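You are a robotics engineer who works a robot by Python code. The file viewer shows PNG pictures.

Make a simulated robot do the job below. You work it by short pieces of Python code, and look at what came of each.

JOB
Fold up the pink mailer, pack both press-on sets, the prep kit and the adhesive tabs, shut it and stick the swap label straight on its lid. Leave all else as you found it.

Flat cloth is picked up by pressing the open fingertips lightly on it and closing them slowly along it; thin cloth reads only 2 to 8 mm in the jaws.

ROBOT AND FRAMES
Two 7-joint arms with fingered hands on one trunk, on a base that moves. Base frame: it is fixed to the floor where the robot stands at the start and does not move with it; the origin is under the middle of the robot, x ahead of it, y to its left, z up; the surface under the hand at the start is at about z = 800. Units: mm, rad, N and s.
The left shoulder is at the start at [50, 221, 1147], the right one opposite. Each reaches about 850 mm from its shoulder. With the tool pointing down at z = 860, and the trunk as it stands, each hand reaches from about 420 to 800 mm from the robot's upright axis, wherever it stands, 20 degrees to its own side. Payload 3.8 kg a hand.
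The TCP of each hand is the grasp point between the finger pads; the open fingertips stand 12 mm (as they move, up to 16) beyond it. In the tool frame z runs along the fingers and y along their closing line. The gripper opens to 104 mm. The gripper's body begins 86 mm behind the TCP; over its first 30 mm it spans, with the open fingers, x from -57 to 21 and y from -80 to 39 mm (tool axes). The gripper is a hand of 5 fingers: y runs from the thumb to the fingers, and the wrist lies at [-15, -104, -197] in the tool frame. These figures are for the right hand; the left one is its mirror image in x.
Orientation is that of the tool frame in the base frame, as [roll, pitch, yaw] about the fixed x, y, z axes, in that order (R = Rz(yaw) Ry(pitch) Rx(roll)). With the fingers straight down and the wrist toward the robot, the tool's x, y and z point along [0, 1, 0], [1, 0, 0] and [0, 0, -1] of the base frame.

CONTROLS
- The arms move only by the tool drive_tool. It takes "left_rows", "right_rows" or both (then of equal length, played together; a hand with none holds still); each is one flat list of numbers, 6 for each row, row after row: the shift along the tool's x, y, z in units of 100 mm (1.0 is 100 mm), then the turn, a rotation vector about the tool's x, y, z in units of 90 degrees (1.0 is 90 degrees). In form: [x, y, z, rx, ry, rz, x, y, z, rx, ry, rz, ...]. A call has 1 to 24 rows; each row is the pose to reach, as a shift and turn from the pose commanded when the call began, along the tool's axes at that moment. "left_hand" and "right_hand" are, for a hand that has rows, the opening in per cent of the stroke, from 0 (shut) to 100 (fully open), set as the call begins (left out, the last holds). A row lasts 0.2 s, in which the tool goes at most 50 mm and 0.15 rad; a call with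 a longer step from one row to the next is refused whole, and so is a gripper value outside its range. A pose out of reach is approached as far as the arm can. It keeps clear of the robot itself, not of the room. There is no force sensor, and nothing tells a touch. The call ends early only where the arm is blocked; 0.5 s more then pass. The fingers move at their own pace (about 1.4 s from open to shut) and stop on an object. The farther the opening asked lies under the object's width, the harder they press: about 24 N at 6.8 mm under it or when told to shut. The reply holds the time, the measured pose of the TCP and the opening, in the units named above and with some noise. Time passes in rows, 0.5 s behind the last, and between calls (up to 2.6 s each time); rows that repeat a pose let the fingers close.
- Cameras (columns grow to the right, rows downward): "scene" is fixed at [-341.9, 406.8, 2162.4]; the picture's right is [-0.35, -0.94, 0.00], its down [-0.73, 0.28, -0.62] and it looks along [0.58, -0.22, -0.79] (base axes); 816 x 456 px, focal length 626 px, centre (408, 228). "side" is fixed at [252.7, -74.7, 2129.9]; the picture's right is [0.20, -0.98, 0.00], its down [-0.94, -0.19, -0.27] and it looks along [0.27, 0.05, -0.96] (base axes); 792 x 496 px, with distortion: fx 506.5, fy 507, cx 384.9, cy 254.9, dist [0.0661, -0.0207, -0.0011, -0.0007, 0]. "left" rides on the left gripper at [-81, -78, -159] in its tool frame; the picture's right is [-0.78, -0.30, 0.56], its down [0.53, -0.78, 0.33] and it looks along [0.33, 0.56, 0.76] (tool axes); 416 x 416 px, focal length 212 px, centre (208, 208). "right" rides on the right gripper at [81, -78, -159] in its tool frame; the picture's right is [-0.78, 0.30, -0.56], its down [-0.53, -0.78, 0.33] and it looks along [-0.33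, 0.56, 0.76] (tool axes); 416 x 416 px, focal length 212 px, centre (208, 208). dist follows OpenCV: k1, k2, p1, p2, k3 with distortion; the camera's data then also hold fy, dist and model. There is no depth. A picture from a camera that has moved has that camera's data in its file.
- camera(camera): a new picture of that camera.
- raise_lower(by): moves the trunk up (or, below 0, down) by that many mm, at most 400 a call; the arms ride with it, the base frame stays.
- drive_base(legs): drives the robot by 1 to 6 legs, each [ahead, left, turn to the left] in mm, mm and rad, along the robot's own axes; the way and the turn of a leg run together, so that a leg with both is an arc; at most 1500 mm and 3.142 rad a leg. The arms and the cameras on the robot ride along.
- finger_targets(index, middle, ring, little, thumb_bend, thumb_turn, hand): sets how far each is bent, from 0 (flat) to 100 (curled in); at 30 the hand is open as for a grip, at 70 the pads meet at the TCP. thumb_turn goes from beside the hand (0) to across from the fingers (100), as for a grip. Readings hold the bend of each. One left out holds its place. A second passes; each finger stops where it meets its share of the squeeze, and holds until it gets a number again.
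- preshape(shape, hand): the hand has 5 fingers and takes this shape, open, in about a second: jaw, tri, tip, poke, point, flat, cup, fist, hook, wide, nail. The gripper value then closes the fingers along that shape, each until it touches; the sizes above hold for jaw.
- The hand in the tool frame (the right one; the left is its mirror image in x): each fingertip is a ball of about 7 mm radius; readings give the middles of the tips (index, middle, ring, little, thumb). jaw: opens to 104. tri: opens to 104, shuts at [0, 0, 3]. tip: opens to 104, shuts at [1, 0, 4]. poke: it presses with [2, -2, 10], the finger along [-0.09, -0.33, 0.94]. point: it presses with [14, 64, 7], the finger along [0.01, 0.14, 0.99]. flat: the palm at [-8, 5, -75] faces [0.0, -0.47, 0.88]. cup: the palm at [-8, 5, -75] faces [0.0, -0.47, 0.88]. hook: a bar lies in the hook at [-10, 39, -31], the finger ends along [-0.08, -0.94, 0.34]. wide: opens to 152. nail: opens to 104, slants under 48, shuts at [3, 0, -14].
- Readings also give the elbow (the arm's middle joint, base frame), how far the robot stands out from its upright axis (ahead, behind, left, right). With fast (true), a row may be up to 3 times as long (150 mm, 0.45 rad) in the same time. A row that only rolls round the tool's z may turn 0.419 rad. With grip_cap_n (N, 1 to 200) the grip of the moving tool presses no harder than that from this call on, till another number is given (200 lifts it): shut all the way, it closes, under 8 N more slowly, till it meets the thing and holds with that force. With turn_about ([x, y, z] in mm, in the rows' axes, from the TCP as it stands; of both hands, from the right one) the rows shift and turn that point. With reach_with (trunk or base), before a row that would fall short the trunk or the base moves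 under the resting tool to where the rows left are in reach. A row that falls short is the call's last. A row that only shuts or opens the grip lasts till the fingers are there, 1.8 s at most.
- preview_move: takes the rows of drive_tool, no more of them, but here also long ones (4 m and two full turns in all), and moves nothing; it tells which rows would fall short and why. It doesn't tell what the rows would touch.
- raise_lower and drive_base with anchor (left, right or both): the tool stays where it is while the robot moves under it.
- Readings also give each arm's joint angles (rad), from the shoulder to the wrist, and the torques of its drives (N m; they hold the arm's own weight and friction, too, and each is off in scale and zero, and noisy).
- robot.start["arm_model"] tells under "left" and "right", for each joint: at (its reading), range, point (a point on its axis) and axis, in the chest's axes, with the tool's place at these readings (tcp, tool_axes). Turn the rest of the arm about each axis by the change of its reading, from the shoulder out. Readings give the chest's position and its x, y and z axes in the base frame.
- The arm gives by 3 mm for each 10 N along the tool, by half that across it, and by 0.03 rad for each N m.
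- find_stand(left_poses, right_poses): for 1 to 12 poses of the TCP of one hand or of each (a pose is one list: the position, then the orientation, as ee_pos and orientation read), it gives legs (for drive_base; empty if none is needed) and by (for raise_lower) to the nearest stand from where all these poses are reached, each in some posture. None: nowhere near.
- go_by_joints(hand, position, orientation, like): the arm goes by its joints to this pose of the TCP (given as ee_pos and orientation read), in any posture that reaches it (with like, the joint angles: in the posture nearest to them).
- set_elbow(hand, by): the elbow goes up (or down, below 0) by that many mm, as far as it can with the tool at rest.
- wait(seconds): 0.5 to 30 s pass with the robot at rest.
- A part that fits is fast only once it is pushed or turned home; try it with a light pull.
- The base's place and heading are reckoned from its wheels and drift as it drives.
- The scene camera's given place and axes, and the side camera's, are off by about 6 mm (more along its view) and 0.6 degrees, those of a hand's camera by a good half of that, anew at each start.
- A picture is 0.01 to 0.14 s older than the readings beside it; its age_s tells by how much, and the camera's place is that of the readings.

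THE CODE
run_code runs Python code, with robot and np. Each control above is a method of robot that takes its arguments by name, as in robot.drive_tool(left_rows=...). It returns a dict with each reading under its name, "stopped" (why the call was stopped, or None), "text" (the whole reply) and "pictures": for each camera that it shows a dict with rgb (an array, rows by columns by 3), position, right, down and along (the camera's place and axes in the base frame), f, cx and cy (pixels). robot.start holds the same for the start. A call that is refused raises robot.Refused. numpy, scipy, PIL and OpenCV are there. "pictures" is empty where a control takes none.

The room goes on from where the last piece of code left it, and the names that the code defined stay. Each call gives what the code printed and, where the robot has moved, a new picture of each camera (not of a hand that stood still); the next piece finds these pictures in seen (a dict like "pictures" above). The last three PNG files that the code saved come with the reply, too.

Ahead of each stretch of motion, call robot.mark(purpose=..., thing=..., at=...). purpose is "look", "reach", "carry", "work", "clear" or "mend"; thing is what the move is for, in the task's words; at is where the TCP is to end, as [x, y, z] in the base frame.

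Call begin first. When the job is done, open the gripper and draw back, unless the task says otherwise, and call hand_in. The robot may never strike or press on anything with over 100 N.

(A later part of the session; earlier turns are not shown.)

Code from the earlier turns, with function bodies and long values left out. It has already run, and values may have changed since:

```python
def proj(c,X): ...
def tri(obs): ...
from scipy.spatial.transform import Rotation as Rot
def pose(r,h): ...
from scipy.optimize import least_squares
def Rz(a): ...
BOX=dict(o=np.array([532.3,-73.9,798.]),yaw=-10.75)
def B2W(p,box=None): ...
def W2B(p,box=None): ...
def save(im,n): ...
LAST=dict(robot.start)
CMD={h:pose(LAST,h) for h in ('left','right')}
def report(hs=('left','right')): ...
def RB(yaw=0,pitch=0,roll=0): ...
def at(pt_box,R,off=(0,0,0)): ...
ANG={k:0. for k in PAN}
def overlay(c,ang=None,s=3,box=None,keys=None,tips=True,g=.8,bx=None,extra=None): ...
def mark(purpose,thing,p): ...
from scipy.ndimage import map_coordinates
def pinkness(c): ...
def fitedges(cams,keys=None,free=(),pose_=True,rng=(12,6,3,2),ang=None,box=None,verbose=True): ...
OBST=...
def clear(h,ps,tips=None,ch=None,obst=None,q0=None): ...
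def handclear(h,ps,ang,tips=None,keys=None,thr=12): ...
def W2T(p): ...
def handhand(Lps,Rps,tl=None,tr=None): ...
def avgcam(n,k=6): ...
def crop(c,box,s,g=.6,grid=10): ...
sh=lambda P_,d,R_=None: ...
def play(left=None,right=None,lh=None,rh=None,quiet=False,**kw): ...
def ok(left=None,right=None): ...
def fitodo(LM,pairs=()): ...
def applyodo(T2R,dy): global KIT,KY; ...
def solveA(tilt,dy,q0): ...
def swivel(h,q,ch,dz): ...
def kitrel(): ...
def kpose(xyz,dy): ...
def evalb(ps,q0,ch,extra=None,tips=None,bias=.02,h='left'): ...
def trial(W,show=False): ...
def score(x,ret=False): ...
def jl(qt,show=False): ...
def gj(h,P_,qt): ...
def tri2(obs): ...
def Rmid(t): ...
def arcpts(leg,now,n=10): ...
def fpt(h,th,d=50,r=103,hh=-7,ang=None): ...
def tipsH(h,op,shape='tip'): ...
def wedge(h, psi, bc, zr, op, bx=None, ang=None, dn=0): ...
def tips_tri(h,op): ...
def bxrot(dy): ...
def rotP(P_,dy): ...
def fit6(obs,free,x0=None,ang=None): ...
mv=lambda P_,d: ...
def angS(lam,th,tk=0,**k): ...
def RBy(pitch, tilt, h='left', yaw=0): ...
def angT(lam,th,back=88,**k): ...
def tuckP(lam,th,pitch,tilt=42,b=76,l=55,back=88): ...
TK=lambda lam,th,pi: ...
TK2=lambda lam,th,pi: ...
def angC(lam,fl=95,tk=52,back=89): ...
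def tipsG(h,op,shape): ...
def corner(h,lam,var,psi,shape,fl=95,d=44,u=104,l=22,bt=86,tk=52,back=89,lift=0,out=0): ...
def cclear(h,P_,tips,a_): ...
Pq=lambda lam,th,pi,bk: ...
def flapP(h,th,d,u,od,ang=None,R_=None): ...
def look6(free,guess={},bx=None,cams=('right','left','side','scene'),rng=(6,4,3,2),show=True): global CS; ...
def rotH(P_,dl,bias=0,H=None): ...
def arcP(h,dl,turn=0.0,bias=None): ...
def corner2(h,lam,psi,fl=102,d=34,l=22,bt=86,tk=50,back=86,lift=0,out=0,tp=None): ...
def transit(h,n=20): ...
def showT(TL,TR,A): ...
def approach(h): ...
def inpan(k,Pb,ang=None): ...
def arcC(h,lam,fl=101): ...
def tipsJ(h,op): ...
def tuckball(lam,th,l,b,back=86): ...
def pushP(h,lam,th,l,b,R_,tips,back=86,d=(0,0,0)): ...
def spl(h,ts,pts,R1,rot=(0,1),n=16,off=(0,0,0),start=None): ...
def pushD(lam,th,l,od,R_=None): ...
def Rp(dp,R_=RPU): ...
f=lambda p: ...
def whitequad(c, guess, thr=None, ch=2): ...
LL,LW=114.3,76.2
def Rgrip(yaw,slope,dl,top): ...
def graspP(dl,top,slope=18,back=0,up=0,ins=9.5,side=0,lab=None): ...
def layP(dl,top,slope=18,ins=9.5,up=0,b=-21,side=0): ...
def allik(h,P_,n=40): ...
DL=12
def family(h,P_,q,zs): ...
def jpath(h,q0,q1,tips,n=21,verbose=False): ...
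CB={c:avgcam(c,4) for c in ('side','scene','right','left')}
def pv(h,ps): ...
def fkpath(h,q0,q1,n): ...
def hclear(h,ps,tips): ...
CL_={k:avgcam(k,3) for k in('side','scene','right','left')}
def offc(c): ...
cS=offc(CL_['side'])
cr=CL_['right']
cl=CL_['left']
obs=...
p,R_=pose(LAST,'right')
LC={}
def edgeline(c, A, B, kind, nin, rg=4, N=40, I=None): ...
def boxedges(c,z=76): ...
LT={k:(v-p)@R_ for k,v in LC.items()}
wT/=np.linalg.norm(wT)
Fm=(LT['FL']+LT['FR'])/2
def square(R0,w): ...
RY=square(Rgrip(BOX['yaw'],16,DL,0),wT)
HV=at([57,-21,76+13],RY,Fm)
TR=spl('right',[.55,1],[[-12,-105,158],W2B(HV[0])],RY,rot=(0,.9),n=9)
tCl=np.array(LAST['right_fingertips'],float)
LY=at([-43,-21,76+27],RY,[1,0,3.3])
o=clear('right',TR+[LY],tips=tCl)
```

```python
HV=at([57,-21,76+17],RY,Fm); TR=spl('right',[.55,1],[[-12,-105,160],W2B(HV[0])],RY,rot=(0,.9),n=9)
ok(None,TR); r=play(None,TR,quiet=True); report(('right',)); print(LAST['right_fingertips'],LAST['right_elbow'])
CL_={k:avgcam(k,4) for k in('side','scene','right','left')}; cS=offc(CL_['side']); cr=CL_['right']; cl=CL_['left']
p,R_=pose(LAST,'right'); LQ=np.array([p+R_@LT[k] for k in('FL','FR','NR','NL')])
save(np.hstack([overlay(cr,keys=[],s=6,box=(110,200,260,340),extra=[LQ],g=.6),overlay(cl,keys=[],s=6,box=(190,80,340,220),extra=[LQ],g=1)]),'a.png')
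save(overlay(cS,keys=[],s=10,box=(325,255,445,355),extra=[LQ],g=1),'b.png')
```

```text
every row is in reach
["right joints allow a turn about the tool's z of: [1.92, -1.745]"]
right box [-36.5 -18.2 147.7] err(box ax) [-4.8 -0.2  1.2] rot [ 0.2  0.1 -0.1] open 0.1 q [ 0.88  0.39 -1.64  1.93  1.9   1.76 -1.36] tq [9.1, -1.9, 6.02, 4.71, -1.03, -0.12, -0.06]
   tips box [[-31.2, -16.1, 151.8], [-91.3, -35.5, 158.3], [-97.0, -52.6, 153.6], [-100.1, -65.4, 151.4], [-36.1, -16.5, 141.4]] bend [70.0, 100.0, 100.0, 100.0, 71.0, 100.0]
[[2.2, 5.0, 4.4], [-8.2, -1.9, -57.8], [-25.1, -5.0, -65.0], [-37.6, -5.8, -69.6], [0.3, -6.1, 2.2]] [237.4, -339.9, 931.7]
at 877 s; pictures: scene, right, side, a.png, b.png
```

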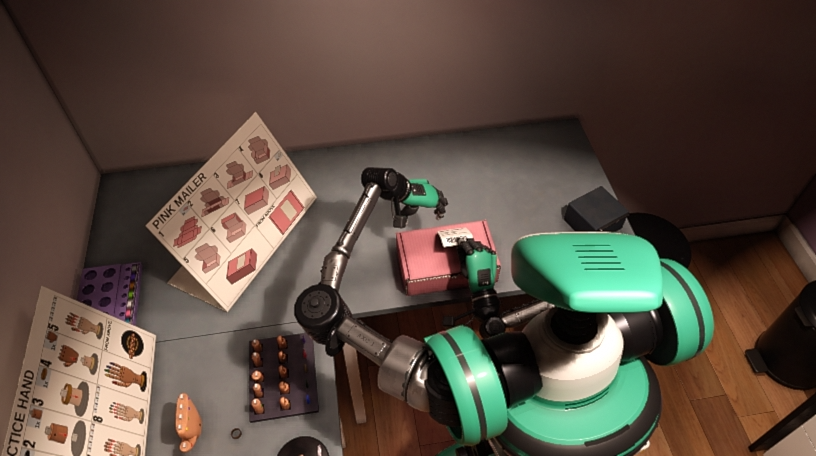

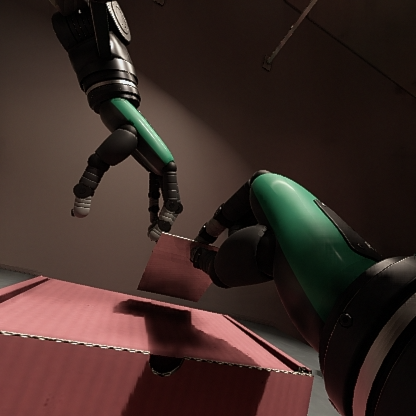

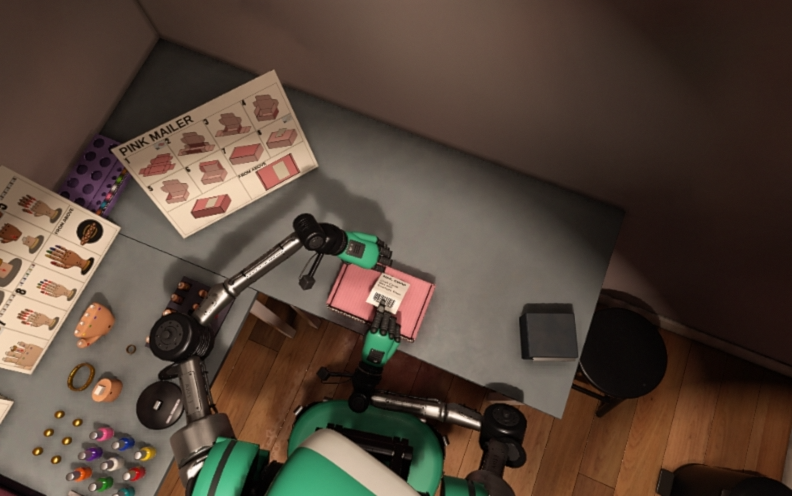

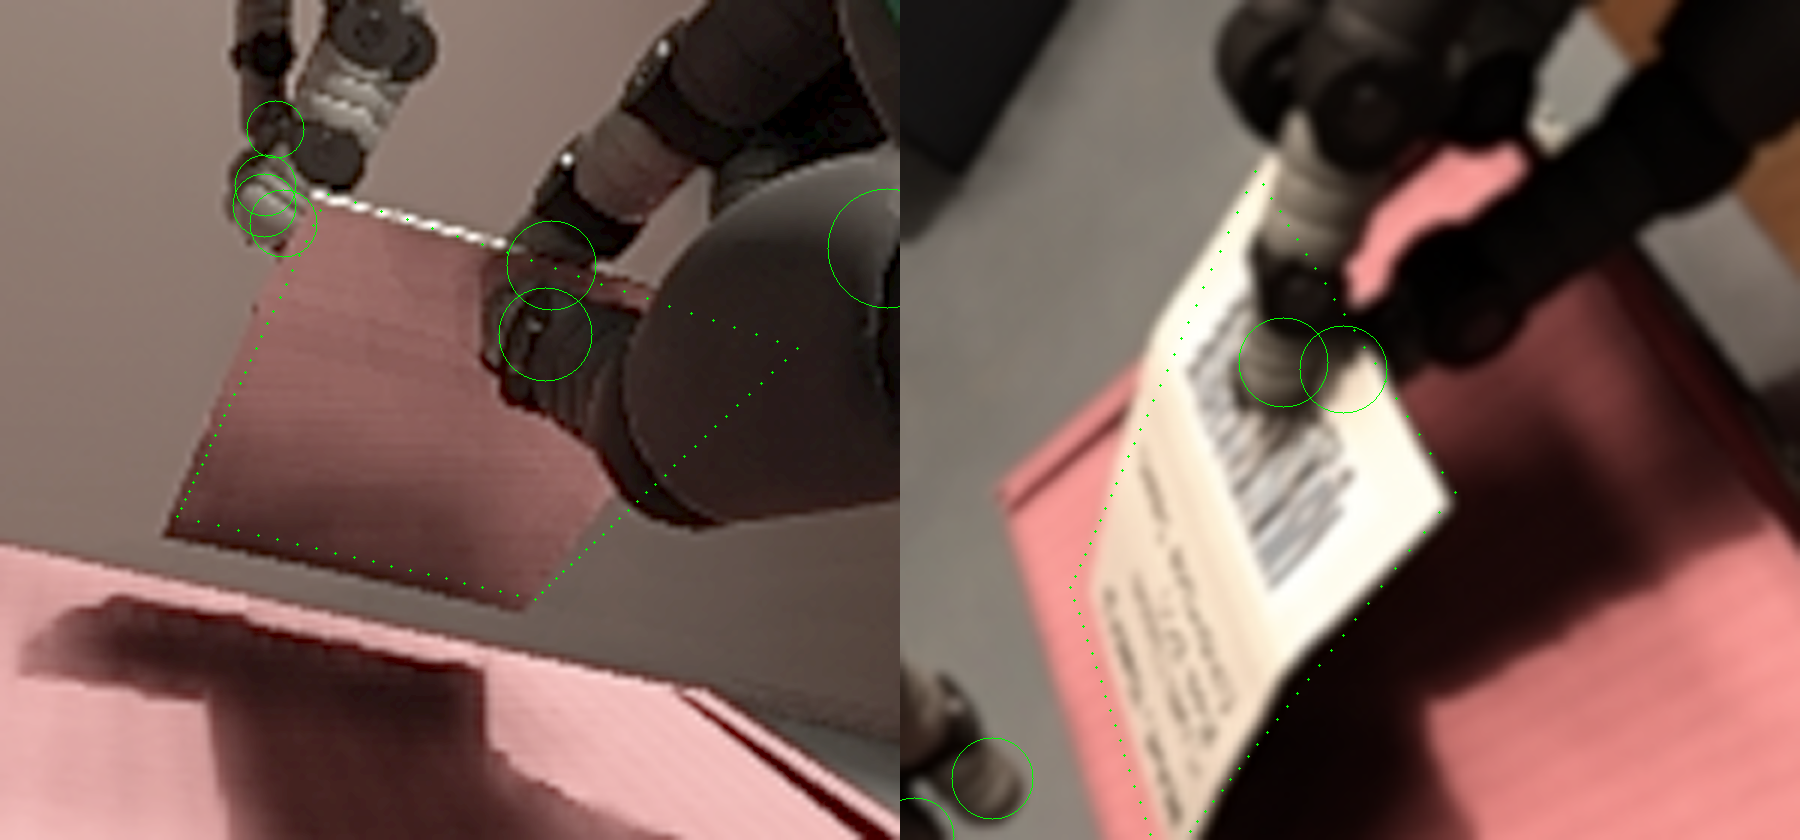

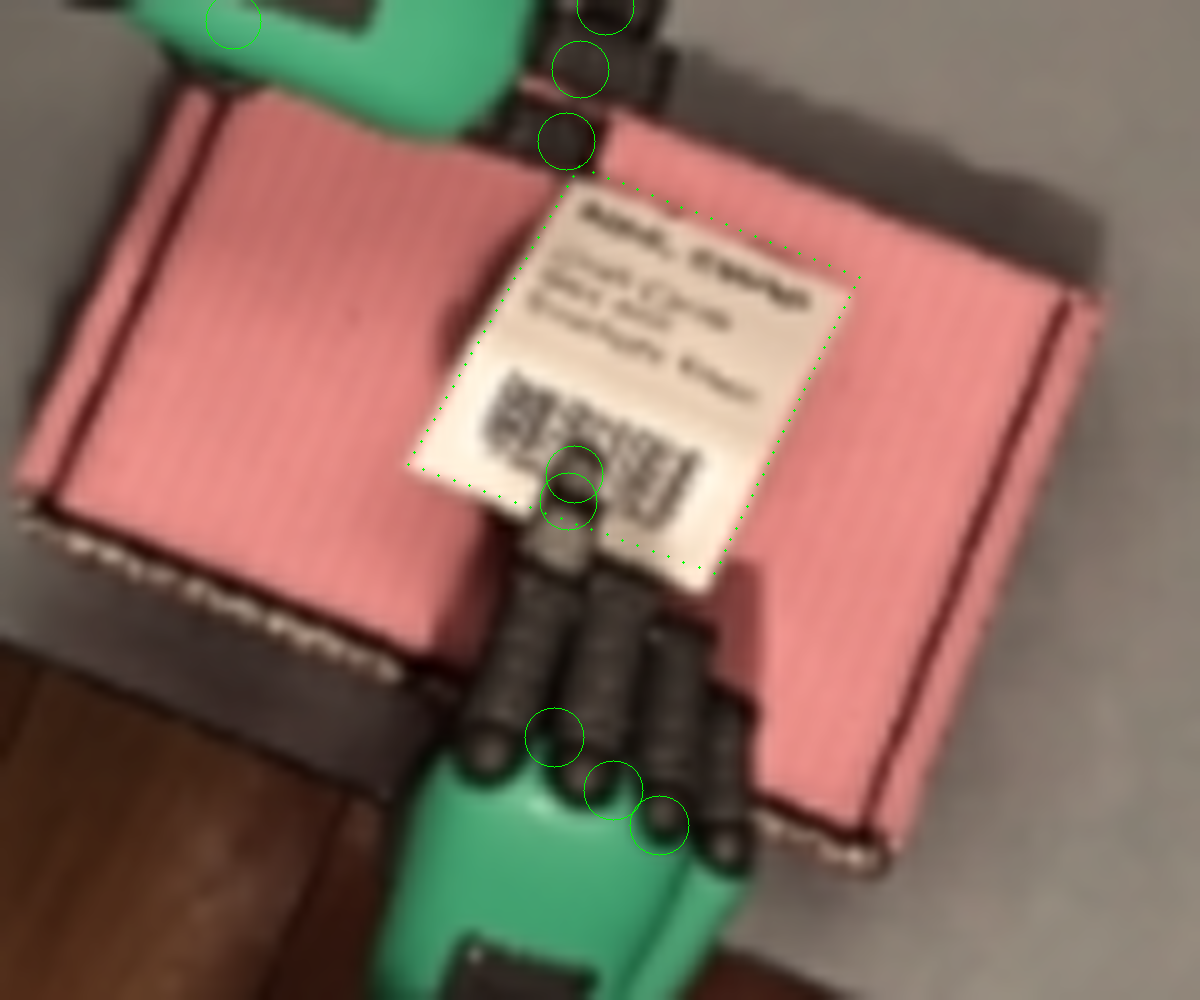

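```python
def labpts(x,S):
    # x: near-mid a,b,z, yaw, roll, 3 slopes ; S: (s along from near edge, t across)
    Rr=Rz(x[3])@Rot.from_euler('x',x[4],degrees=True).as_matrix(); S=np.atleast_2d(S); out=np.zeros((len(S),3)); out[:,1]=S[:,1]
    for i in range(3):
        l=S[:,0]-i*LL/3; l=np.minimum(l,LL/3) if i<2 else l; l=np.maximum(l,0) if i>0 else l; a=np.radians(x[5+i]); out+=np.outer(l,[np.cos(a),0,-np.sin(a)])
    return x[:3]+out@Rr.T
ES=[(s,t*LW/2,0,t) for t in(1,-1) for s in np.arange(4,LL-3,4.)]+[(s,t,n,0) for s,n in((0,-1),(LL,1)) for t in np.arange(-34,35,3.)]; ES=np.array(ES)
def fitlab(x0,cams,rngs=(5,3,2),prior=None,fixed=None):
    x=np.array(x0,float)
    for rg in rngs:
        M=[]
        for c,I,w,thr in cams:
            X=B2W(labpts(x,ES[:,:2])); Xn=B2W(labpts(x,ES[:,:2]+ES[:,2:]*.5)); Xt=B2W(labpts(x,ES[:,:2]+ES[:,[3,2]]*.5))
            u=proj(c,X); t=proj(c,Xt)-u; t/=np.linalg.norm(t,axis=1)[:,None]; n=t[:,::-1]*[1,-1]; n*=np.sign(((proj(c,Xn)-u)*n).sum(1))[:,None]
            d=(X-c['position'])@c['along']; r=np.maximum(rg*c['f']/d,1.5); s=np.linspace(-1,1,61)[None]*r[:,None]
            smp=lambda o:map_coordinates(I,[u[:,1,None]+n[:,1,None]*(s+o)-.5,u[:,0,None]+n[:,0,None]*(s+o)-.5],order=3,mode='nearest')
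            g=smp(-.7)-smp(.7); g=np.abs(g) if thr<0 else g; j=g.argmax(1); okk=(g.max(1)>abs(thr))&(j>0)&(j<60)&(u>3).all(1)&(u<np.array(I.shape[::-1])-3).all(1)
            M.append((c,okk,u+n*s[np.arange(len(j)),j][:,None],n,w))
        def rs(y):
            X=B2W(labpts(y,ES[:,:2])); pr=np.array([.02]*8) if prior is None else np.array(prior)
            return np.concatenate([((proj(c,X[o])-u[o])*n[o]).sum(1)*w for c,o,u,n,w in M]+[(y-np.array(x0))*pr])
        sol=least_squares(rs,x,loss='cauchy',f_scale=.6); x=sol.x
    print('lab',x.round(2),'n',[int(m[1].sum()) for m in M],'med',np.median(np.abs(sol.fun)).round(2),'far',labpts(x,[(LL,LW/2),(LL,-LW/2)]).round(1).tolist())
    return x
blue=lambda c:c['rgb'][...,2].astype(float)
x0=[-44,-18,150,0,0,20,36,42]
cSd=(cS,blue(cS),2.,18); cLf=(cl,blue(cl),1.,15); cRt=(cr,cr['rgb'][...,0].astype(float),1.,-6); cSc=(offc(CL_['scene']),blue(CL_['scene']),1.5,18)
xa=fitlab(x0,[cSd,cLf,cRt]); xb=fitlab(xa,[cSd,cRt]); xc=fitlab(xa,[cSd,cLf]); xd=fitlab(xa,[cSd,cLf,cRt,cSc])
print(boxedges(cS),boxedges(cl))
LQ=B2W(labpts(xa,[(LL,LW/2),(LL,-LW/2),(LL*2/3,-LW/2),(LL/3,-LW/2),(0,-LW/2),(0,LW/2),(LL/3,LW/2),(LL*2/3,LW/2)]))
save(np.hstack([overlay(cr,keys=[],s=5,box=(110,170,260,350),extra=[LQ],g=.6),overlay(cl,keys=[],s=5,box=(190,90,320,270),extra=[LQ],g=1)]),'a.png')
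```

```text
lab [-45.33 -16.42 151.2   -1.55  -1.52  19.7   37.41  39.98] n [96, 80, 72] med 0.4 far [[50.9, 17.5, 89.7], [48.9, -58.7, 91.8]]
lab [-44.95 -16.92 151.03  -1.72  -1.23  16.92  34.24  46.48] n [95, 70] med 0.22 far [[50.3, 17.0, 90.1], [48.0, -59.1, 91.7]]
lab [-45.06 -16.63 150.69  -1.58  -1.78  19.68  37.33  40.91] n [95, 79] med 0.18 far [[50.9, 16.9, 88.6], [48.8, -59.2, 91.0]]
lab [-45.41 -16.11 151.35  -1.32  -1.23  19.47  37.01  40.87] n [95, 79, 71, 76] med 0.53 far [[50.6, 18.5, 90.0], [48.8, -57.7, 91.6]]
{'gapL': (np.float64(109.5), np.float64(0.16), 31), 'gapR': (np.float64(-109.2), np.float64(-0.09), 40), 'back': (np.float64(76.9), np.float64(0.0), 25), 'front': (np.float64(-76.5), np.float64(-0.09), 23)} {'gapL': (np.float64(109.2), np.float64(-0.27), 40), 'gapR': (np.float64(-109.4), np.float64(-1.25), 14), 'back': (np.float64(76.1), np.float64(0.26), 38), 'front': (np.float64(-74.7), np.float64(0.15), 18)}
at 877 s; pictures: a.png
```

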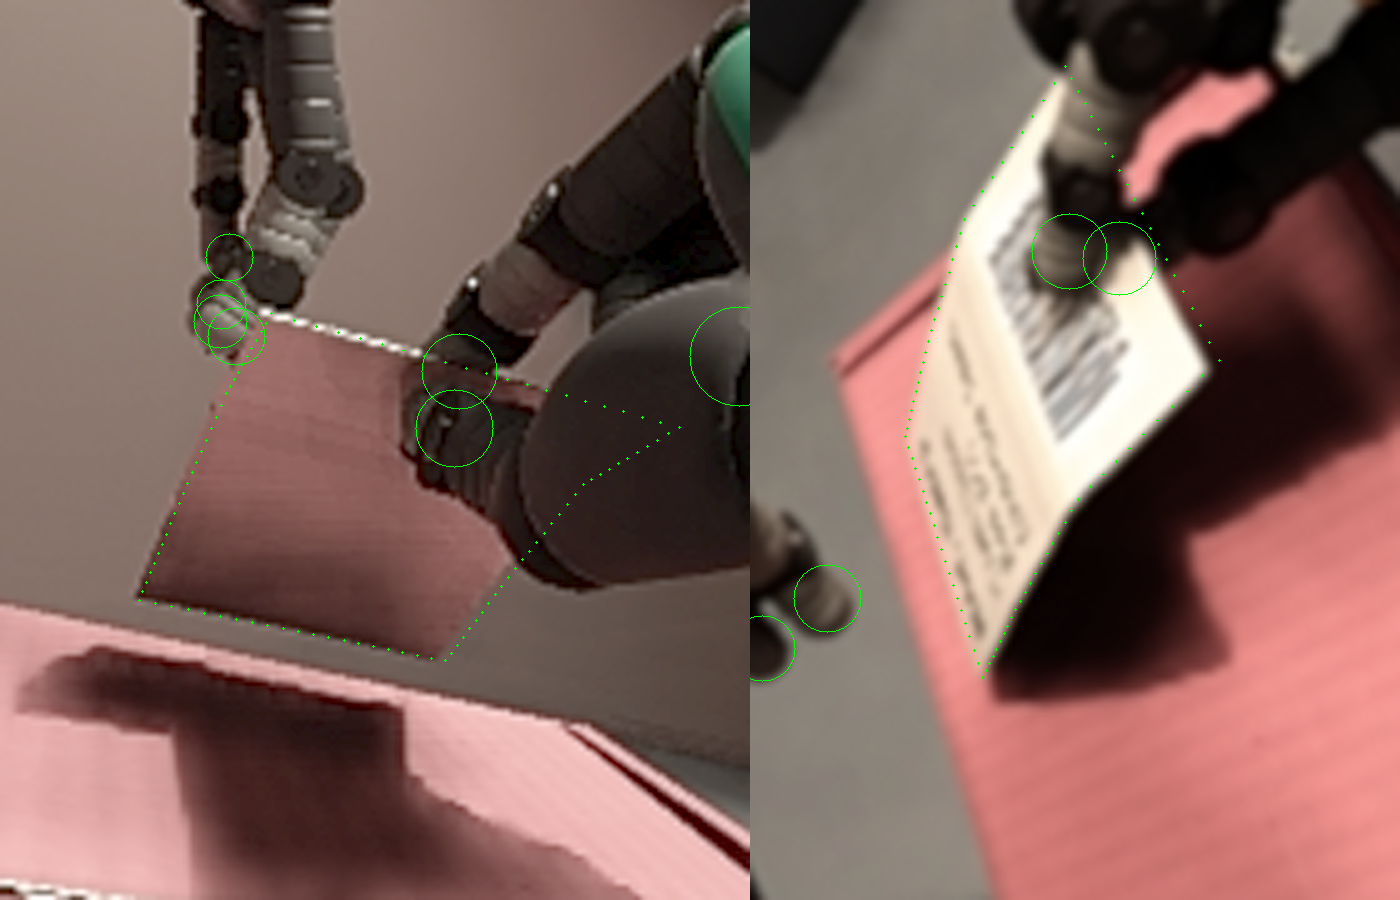

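```python
Fw=B2W(labpts(xa,[(LL,0)])[0]); pm,Rm=pose(LAST,'right')
Rc=Rz(BOX['yaw'])@Rz(1.55)@Rot.from_euler('x',1.4,degrees=True).as_matrix()@Rz(BOX['yaw']).T
pc,Rcmd=CMD['right']; err=pc-pm
Ft=B2W([57.5,-21,76.3]); TD=(Ft+Rc@(pm-Fw)+err,Rc@Rcmd)
R=[sh(TD,[0,0,8]),sh(TD,[0,0,3]),sh(TD,[0,0,-1]),sh(TD,[-4.5,0,-7]),sh(TD,[-9,0,-15]),sh(TD,[-12,0,-23]),sh(TD,[-13.5,0,-29])]
print([W2B(x[0]).round(1).tolist() for x in R],handclear('right',R[-1],ANG,tips=tCl,thr=20))
ok(None,R); mark('carry','swap label',R[-1]); r=play(None,R,quiet=True); report(('right',))
CL_={k:avgcam(k,4) for k in('side','scene','right','left')}; cS=offc(CL_['side']); cr=CL_['right']; cl=CL_['left']
cSd=(cS,blue(cS),2.,18); cLf=(cl,blue(cl),1.,15); cSc=(offc(CL_['scene']),blue(CL_['scene']),1.5,18)
xl=fitlab([-52,-21,107,0,0,19,22,6],[cSd,cLf,cSc])
LQ=B2W(labpts(xl,[(LL,LW/2),(LL,-LW/2),(LL*2/3,-LW/2),(LL/3,-LW/2),(0,-LW/2),(0,LW/2),(LL/3,LW/2),(LL*2/3,LW/2)]))
save(np.hstack([overlay(cr,keys=[],s=4.5,box=(90,170,290,370),extra=[LQ],g=.6),overlay(cl,keys=[],s=4.5,box=(190,80,390,280),extra=[LQ],g=1)]),'a.png')
```

```text
[[-24.1, -22.1, 140.1], [-24.1, -22.1, 135.1], [-24.1, -22.1, 131.1], [-28.6, -22.1, 125.1], [-33.1, -22.1, 117.1], [-36.1, -22.1, 109.1], [-37.6, -22.1, 103.1]] {'front': (13.8, 40), 'lid': (13.1, 39), 'tuck': (14.1, 39)}
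every row is in reach
["right joints allow a turn about the tool's z of: [2.443, -1.92]"]
right box [-40.8 -23.1 104.5] err(box ax) [-3.1 -1.   1.4] rot [-0.1 -0.2  0.1] open 0.1 q [ 0.77  0.4  -1.62  1.84  1.8   1.71 -1.24] tq [8.08, -1.67, 5.91, 4.62, -1.0, 0.0, -0.01]
   tips box [[-35.6, -21.0, 108.7], [-95.0, -42.3, 114.4], [-100.1, -60.0, 110.7], [-102.9, -72.3, 106.9], [-40.4, -21.3, 98.3]] bend [70.0, 100.0, 100.0, 100.0, 71.0, 100.0]
lab [-4.9730e+01 -2.1300e+01  1.0805e+02 -5.0000e-02 -7.9000e-01  2.0320e+01
  1.6840e+01  9.4800e+00] n [95, 89, 86] med 0.31 far [[60.1, 16.3, 77.0], [60.0, -59.9, 78.0]]
at 879 s; pictures: scene, right, side, a.png
```

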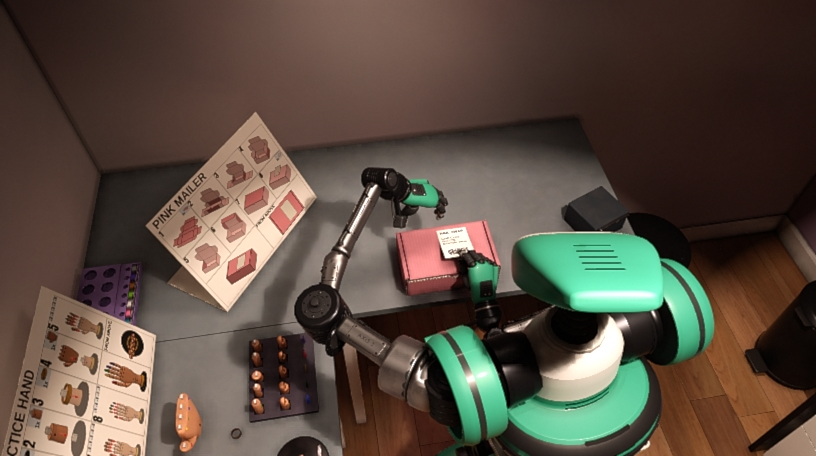

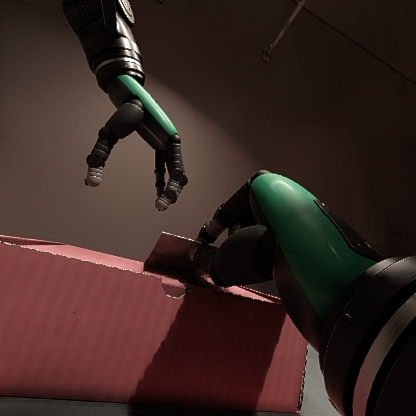

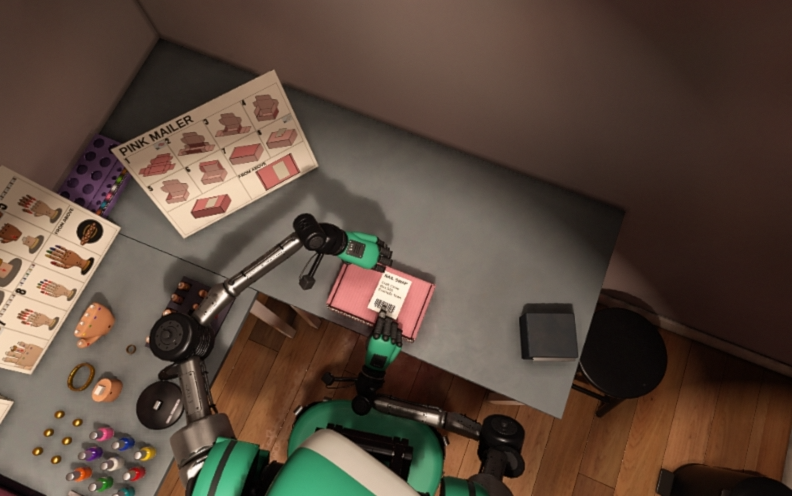

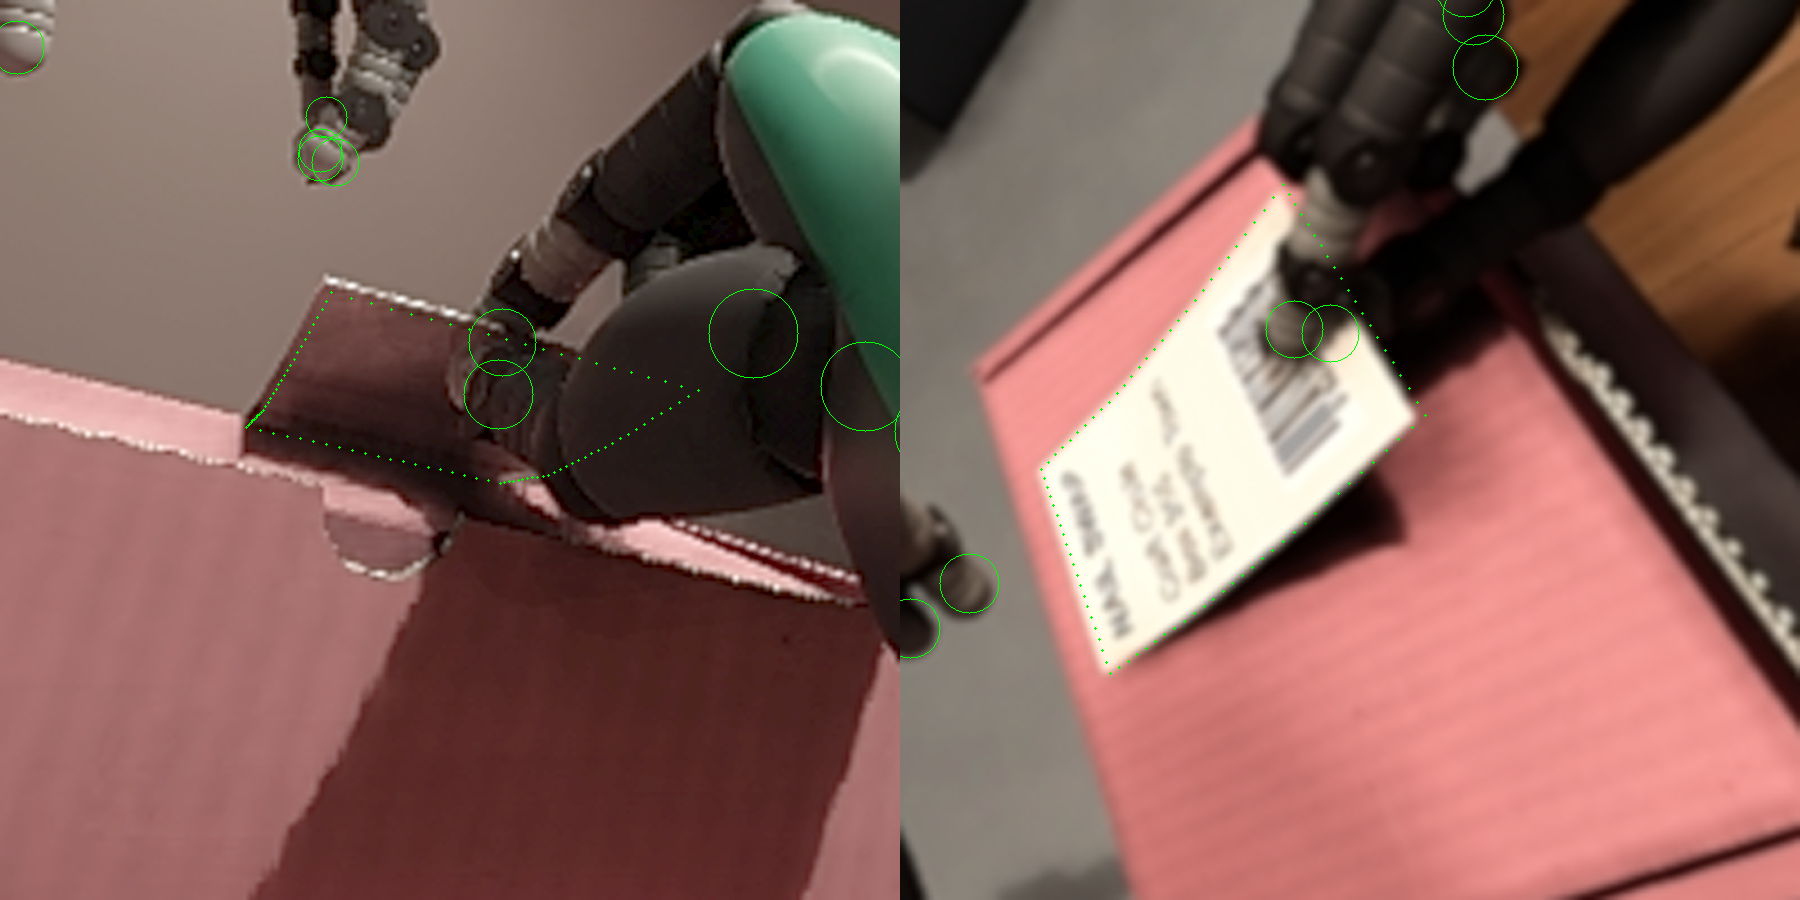

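```python
RLP=RB(-84,2,10); t40=tipsJ('left',42); mid=(t40[0]+t40[4])/2
PR=lambda a,z:at([a,-21.5,76.3+7+z],RLP,mid)
print(W2B(PR(44,0)[0]+t40@RLP.T).round(1))
TL=spl('left',[.55,.8,1],[W2B(PR(44,30)[0])+[0,12,0],W2B(PR(44,7)[0]),W2B(PR(44,-5)[0])],RLP,rot=(0,.5),n=9)
print([W2B(x[0]).round(0).tolist() for x in TL],handhand(TL,[CMD['right']],t40,tCl))
ok(TL); mark('work','swap label',TL[-1]); t0={'left':LAST['left_joint torques']}
r=play(TL,lh=40,quiet=True); report(('left',))
CL_={k:avgcam(k,3) for k in('side','scene','right','left')}; cS=offc(CL_['side']); cr=CL_['right']; cl=CL_['left']
save(np.hstack([overlay(cr,keys=[],s=4.5,box=(90,130,290,330),extra=[LQ],g=.6),overlay(cl,keys=[],s=3,box=(116,50,416,350),extra=[LQ],g=1)]),'a.png')
```

```text
[[ 44.  -50.2  83.3]
 [ 60.7 -48.4  85.8]
 [ 76.1 -47.7  92.6]
 [ 88.2 -45.8 109.8]
 [ 44.    7.2  83.3]]
[[46.0, 42.0, 152.0], [46.0, 25.0, 143.0], [46.0, 10.0, 135.0], [46.0, -1.0, 126.0], [46.0, -10.0, 116.0], [46.0, -17.0, 106.0], [46.0, -21.0, 96.0], [46.0, -22.0, 88.0], [46.0, -22.0, 82.0]] 51
every row is in reach
["left joints allow a turn about the tool's z of: [2.094, -3.665]"]
left box [ 45.4 -22.8  89.5] err(box ax) [-1.  -1.1  7.6] rot [ 0.4 -0.2  0.2] open 40.8 q [ 1.44  0.53 -1.36  1.47  1.71 -1.02 -0.91] tq [10.71, 1.98, 0.81, 1.37, -0.54, -0.09, 0.19]
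   tips box [[42.6, -50.6, 84.9], [59.2, -49.3, 87.7], [74.4, -49.2, 95.0], [88.5, -48.4, 109.8], [43.4, 6.7, 86.1]] bend [54.0, 54.0, 54.0, 54.0, 55.0, 100.0]
at 881 s; pictures: scene, left, side, a.png
```

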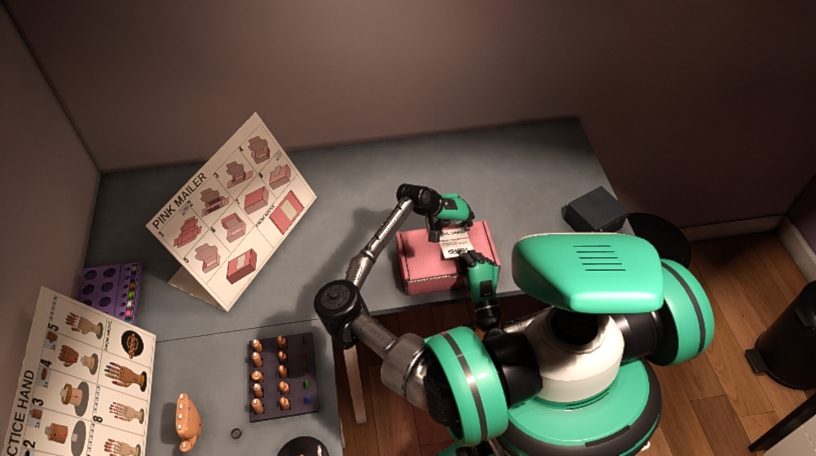

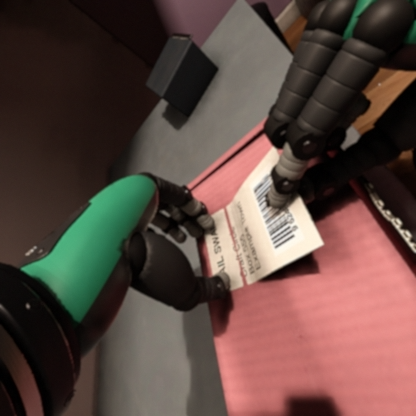

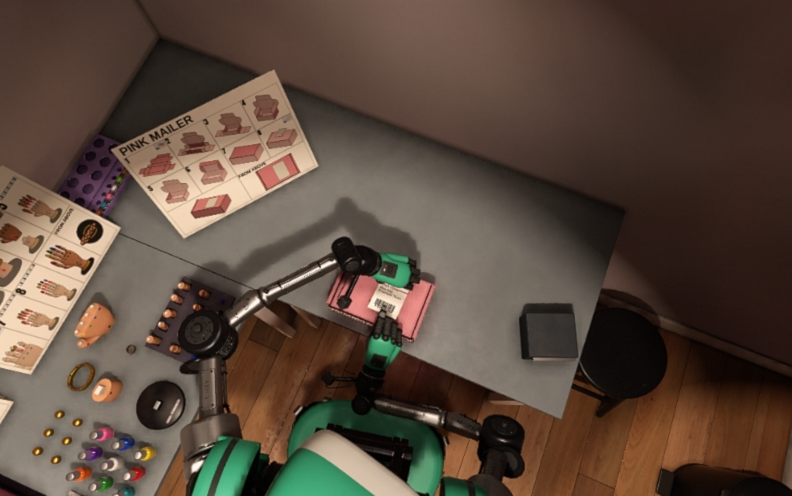

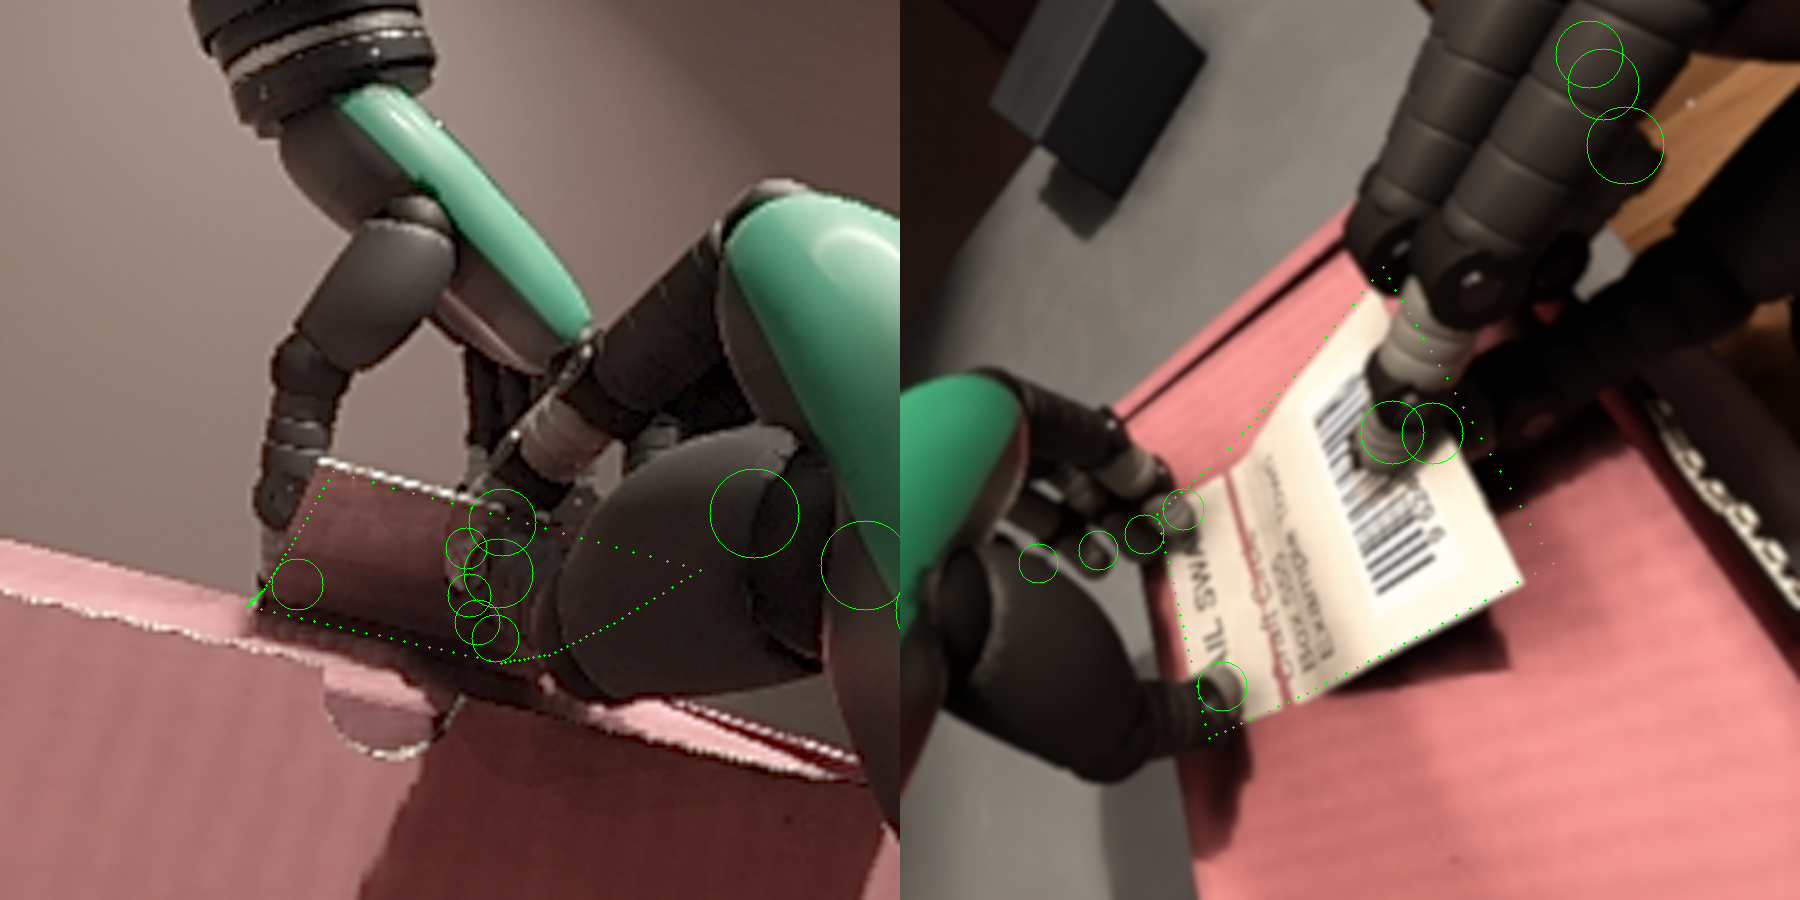

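```python
P0=CMD['right']
R=[P0,sh(P0,[-4,0,3]),sh(P0,[-12,0,4]),sh(P0,[-22,0,4]),sh(P0,[-33,-3,5]),sh(P0,[-42,-14,10]),sh(P0,[-46,-38,20])]
ok(None,R); mark('clear','swap label',R[-1])
r=play(None,R,rh=11,quiet=True); report()
CL_={k:avgcam(k,4) for k in('side','scene','right','left')}; cS=offc(CL_['side']); cr=CL_['right']; cl=CL_['left']
LQ=B2W([[60,16.3,76.5],[60,-59.9,76.5],[-54.3,-59.9,76.5],[-54.3,16.3,76.5]])
save(np.hstack([overlay(cr,keys=[],s=3,box=(0,100,300,400),extra=[LQ],g=.6),overlay(cl,keys=[],s=3,box=(116,50,416,350),extra=[LQ],g=1)]),'a.png')
```

```text
every row is in reach
["right joints allow a turn about the tool's z of: [2.269, -1.745]"]
left box [ 42.3 -23.2  90.3] err(box ax) [-4.1 -1.6  8.4] rot [ 0.4 -0.   0.3] open 40.5 q [ 1.44  0.53 -1.36  1.47  1.71 -1.02 -0.91] tq [11.12, 2.55, 0.82, 0.63, -1.22, 0.19, -0.08]
   tips box [[39.6, -51.1, 85.7], [56.2, -49.7, 88.4], [71.5, -49.6, 95.7], [85.6, -48.7, 110.5], [40.0, 3.6, 86.5]] bend [54.0, 54.0, 54.0, 54.0, 54.0, 100.0]
right box [-88.9 -60.  123.4] err(box ax) [-5.3  0.2  0.3] rot [0.2 0.1 0. ] open 12.7 q [ 0.61  0.52 -1.58  2.05  1.65  1.7  -1.34] tq [6.16, -1.32, 4.87, 5.0, -1.11, 0.05, -0.06]
   tips box [[-81.8, -60.3, 133.9], [-133.6, -76.2, 129.0], [-139.4, -93.8, 123.6], [-144.7, -107.2, 123.0], [-90.3, -55.9, 108.8]] bend [65.0, 93.0, 95.0, 96.0, 65.0, 100.0]
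at 884 s; pictures: scene, right, side, a.png
```

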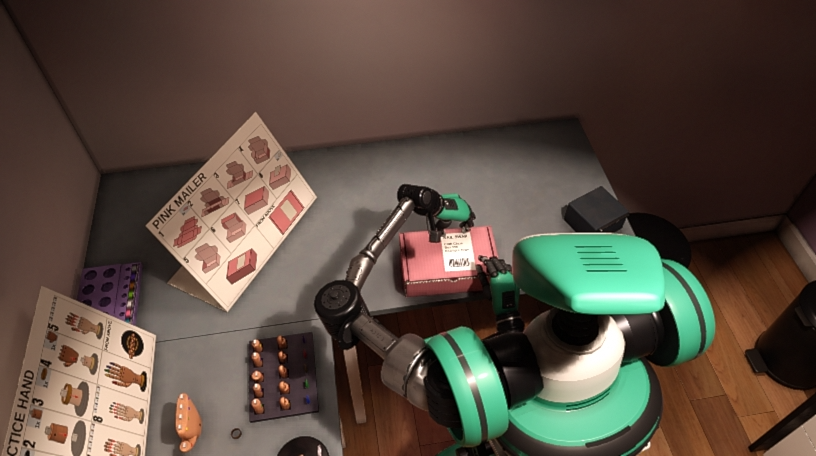

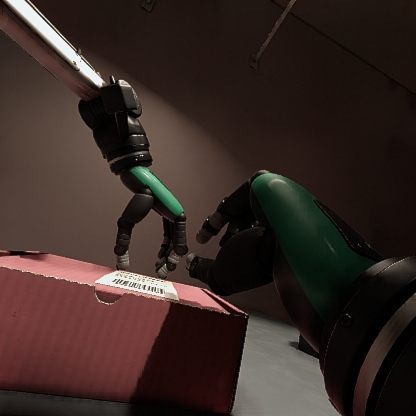

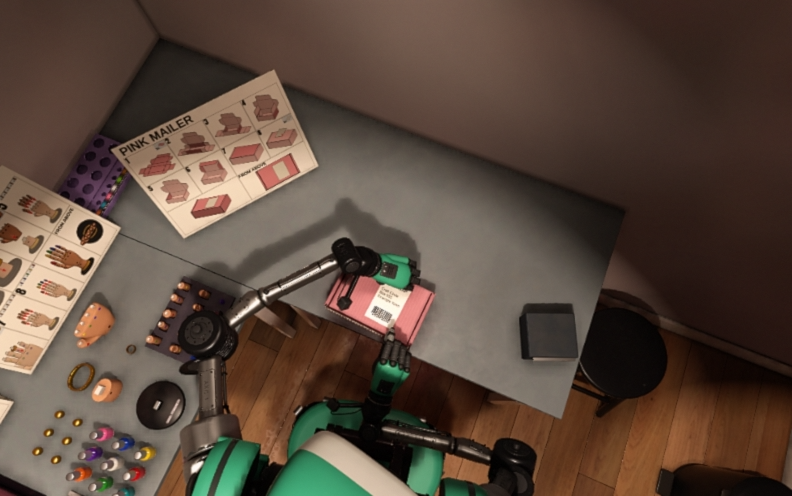

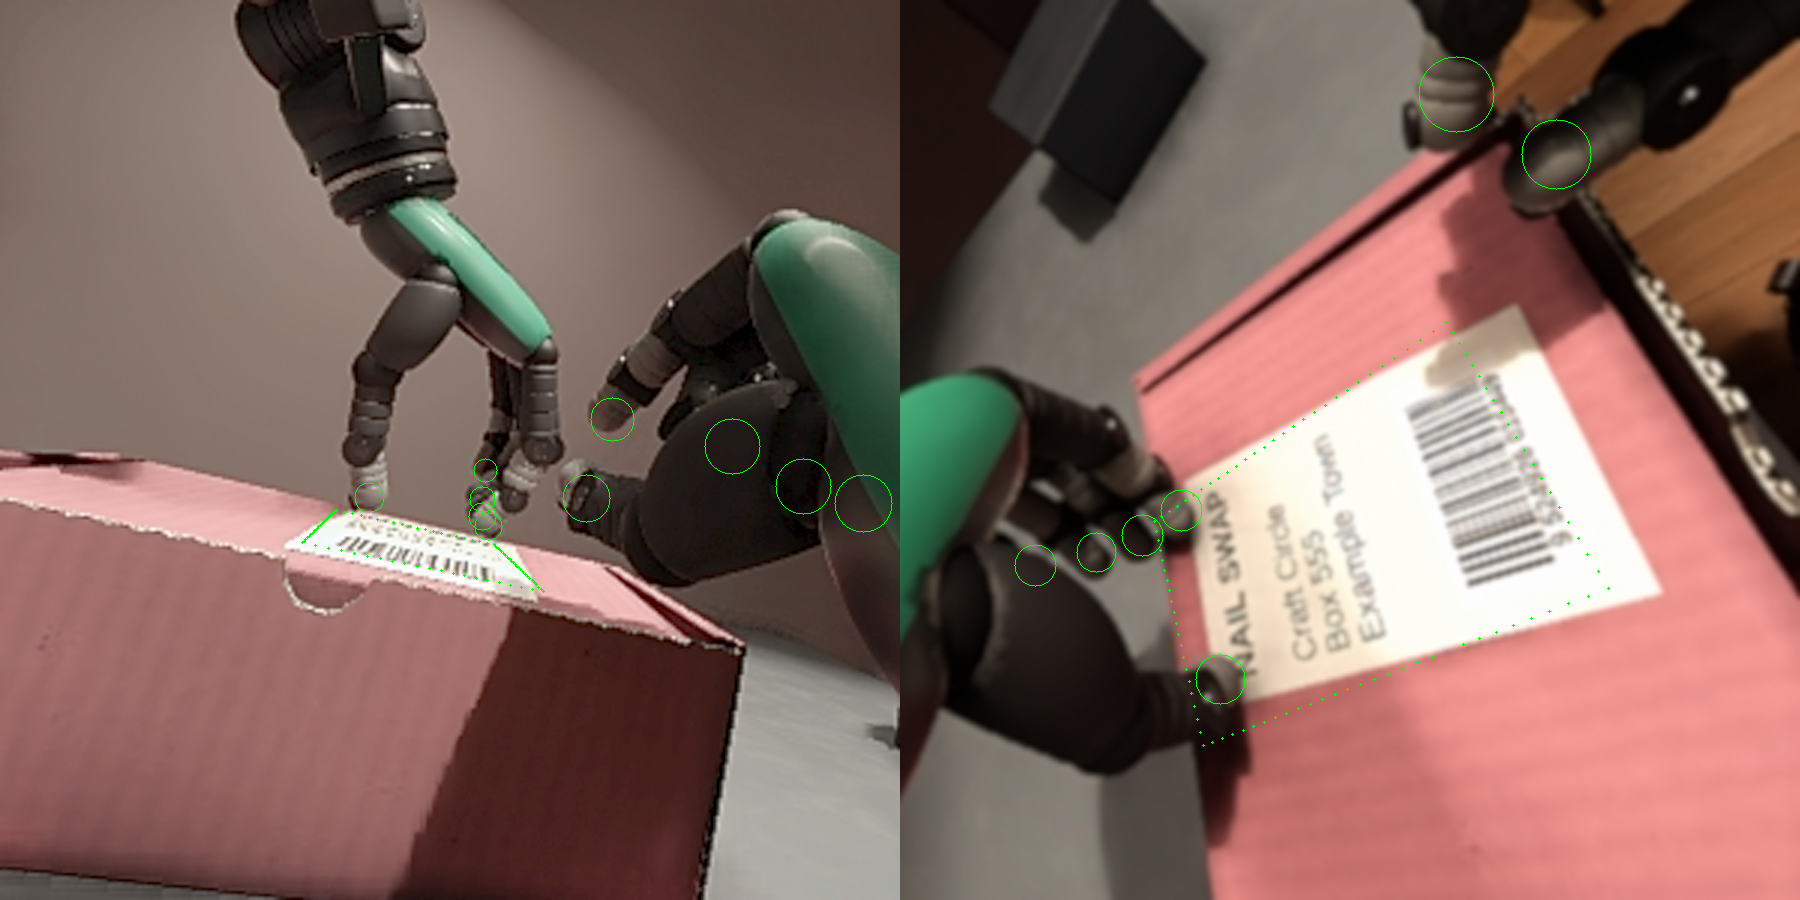

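```python
save(crop(CL_['side'],(315,255,445,360),10,g=1,grid=10),'b.png')
old=dict(BOX)
b_,a_=fitedges([cS,offc(CL_['scene']),cl,cr],free=[],ang=ANG,box=dict(o=B2W([-14,-3,0]),yaw=BOX['yaw']-5),rng=(10,6,3,2))
BOX.update(b_)
for nm,c in(('left',cl),('side',cS),('scene',offc(CL_['scene']))): print(nm,boxedges(c))
print(W2T(B2W([[-76,-118,0],[-76,118,0]])).round(0))
```

```text
fit [485.5 -14.8 798. ] -14.82 {} n [156, 114, 37, 8] med 0.49
left {'gapL': None, 'gapR': (np.float64(-103.5), np.float64(-1.23), 16), 'back': (np.float64(78.2), np.float64(-0.89), 17), 'front': (np.float64(-68.5), np.float64(-0.27), 12)}
side {'gapL': (np.float64(111.7), np.float64(-0.1), 25), 'gapR': (np.float64(-106.7), np.float64(-0.2), 40), 'back': (np.float64(76.1), np.float64(2.05), 8), 'front': (np.float64(-73.9), np.float64(-0.24), 28)}
scene {'gapL': (np.float64(112.5), np.float64(-0.22), 36), 'gapR': (np.float64(-106.0), np.float64(-0.3), 30), 'back': (np.float64(77.5), np.float64(-0.72), 24), 'front': (np.float64(-75.9), np.float64(-0.06), 22)}
[[-141.  -63.    0.]
 [-124.  172.    0.]]
at 884 s; pictures: b.png
```

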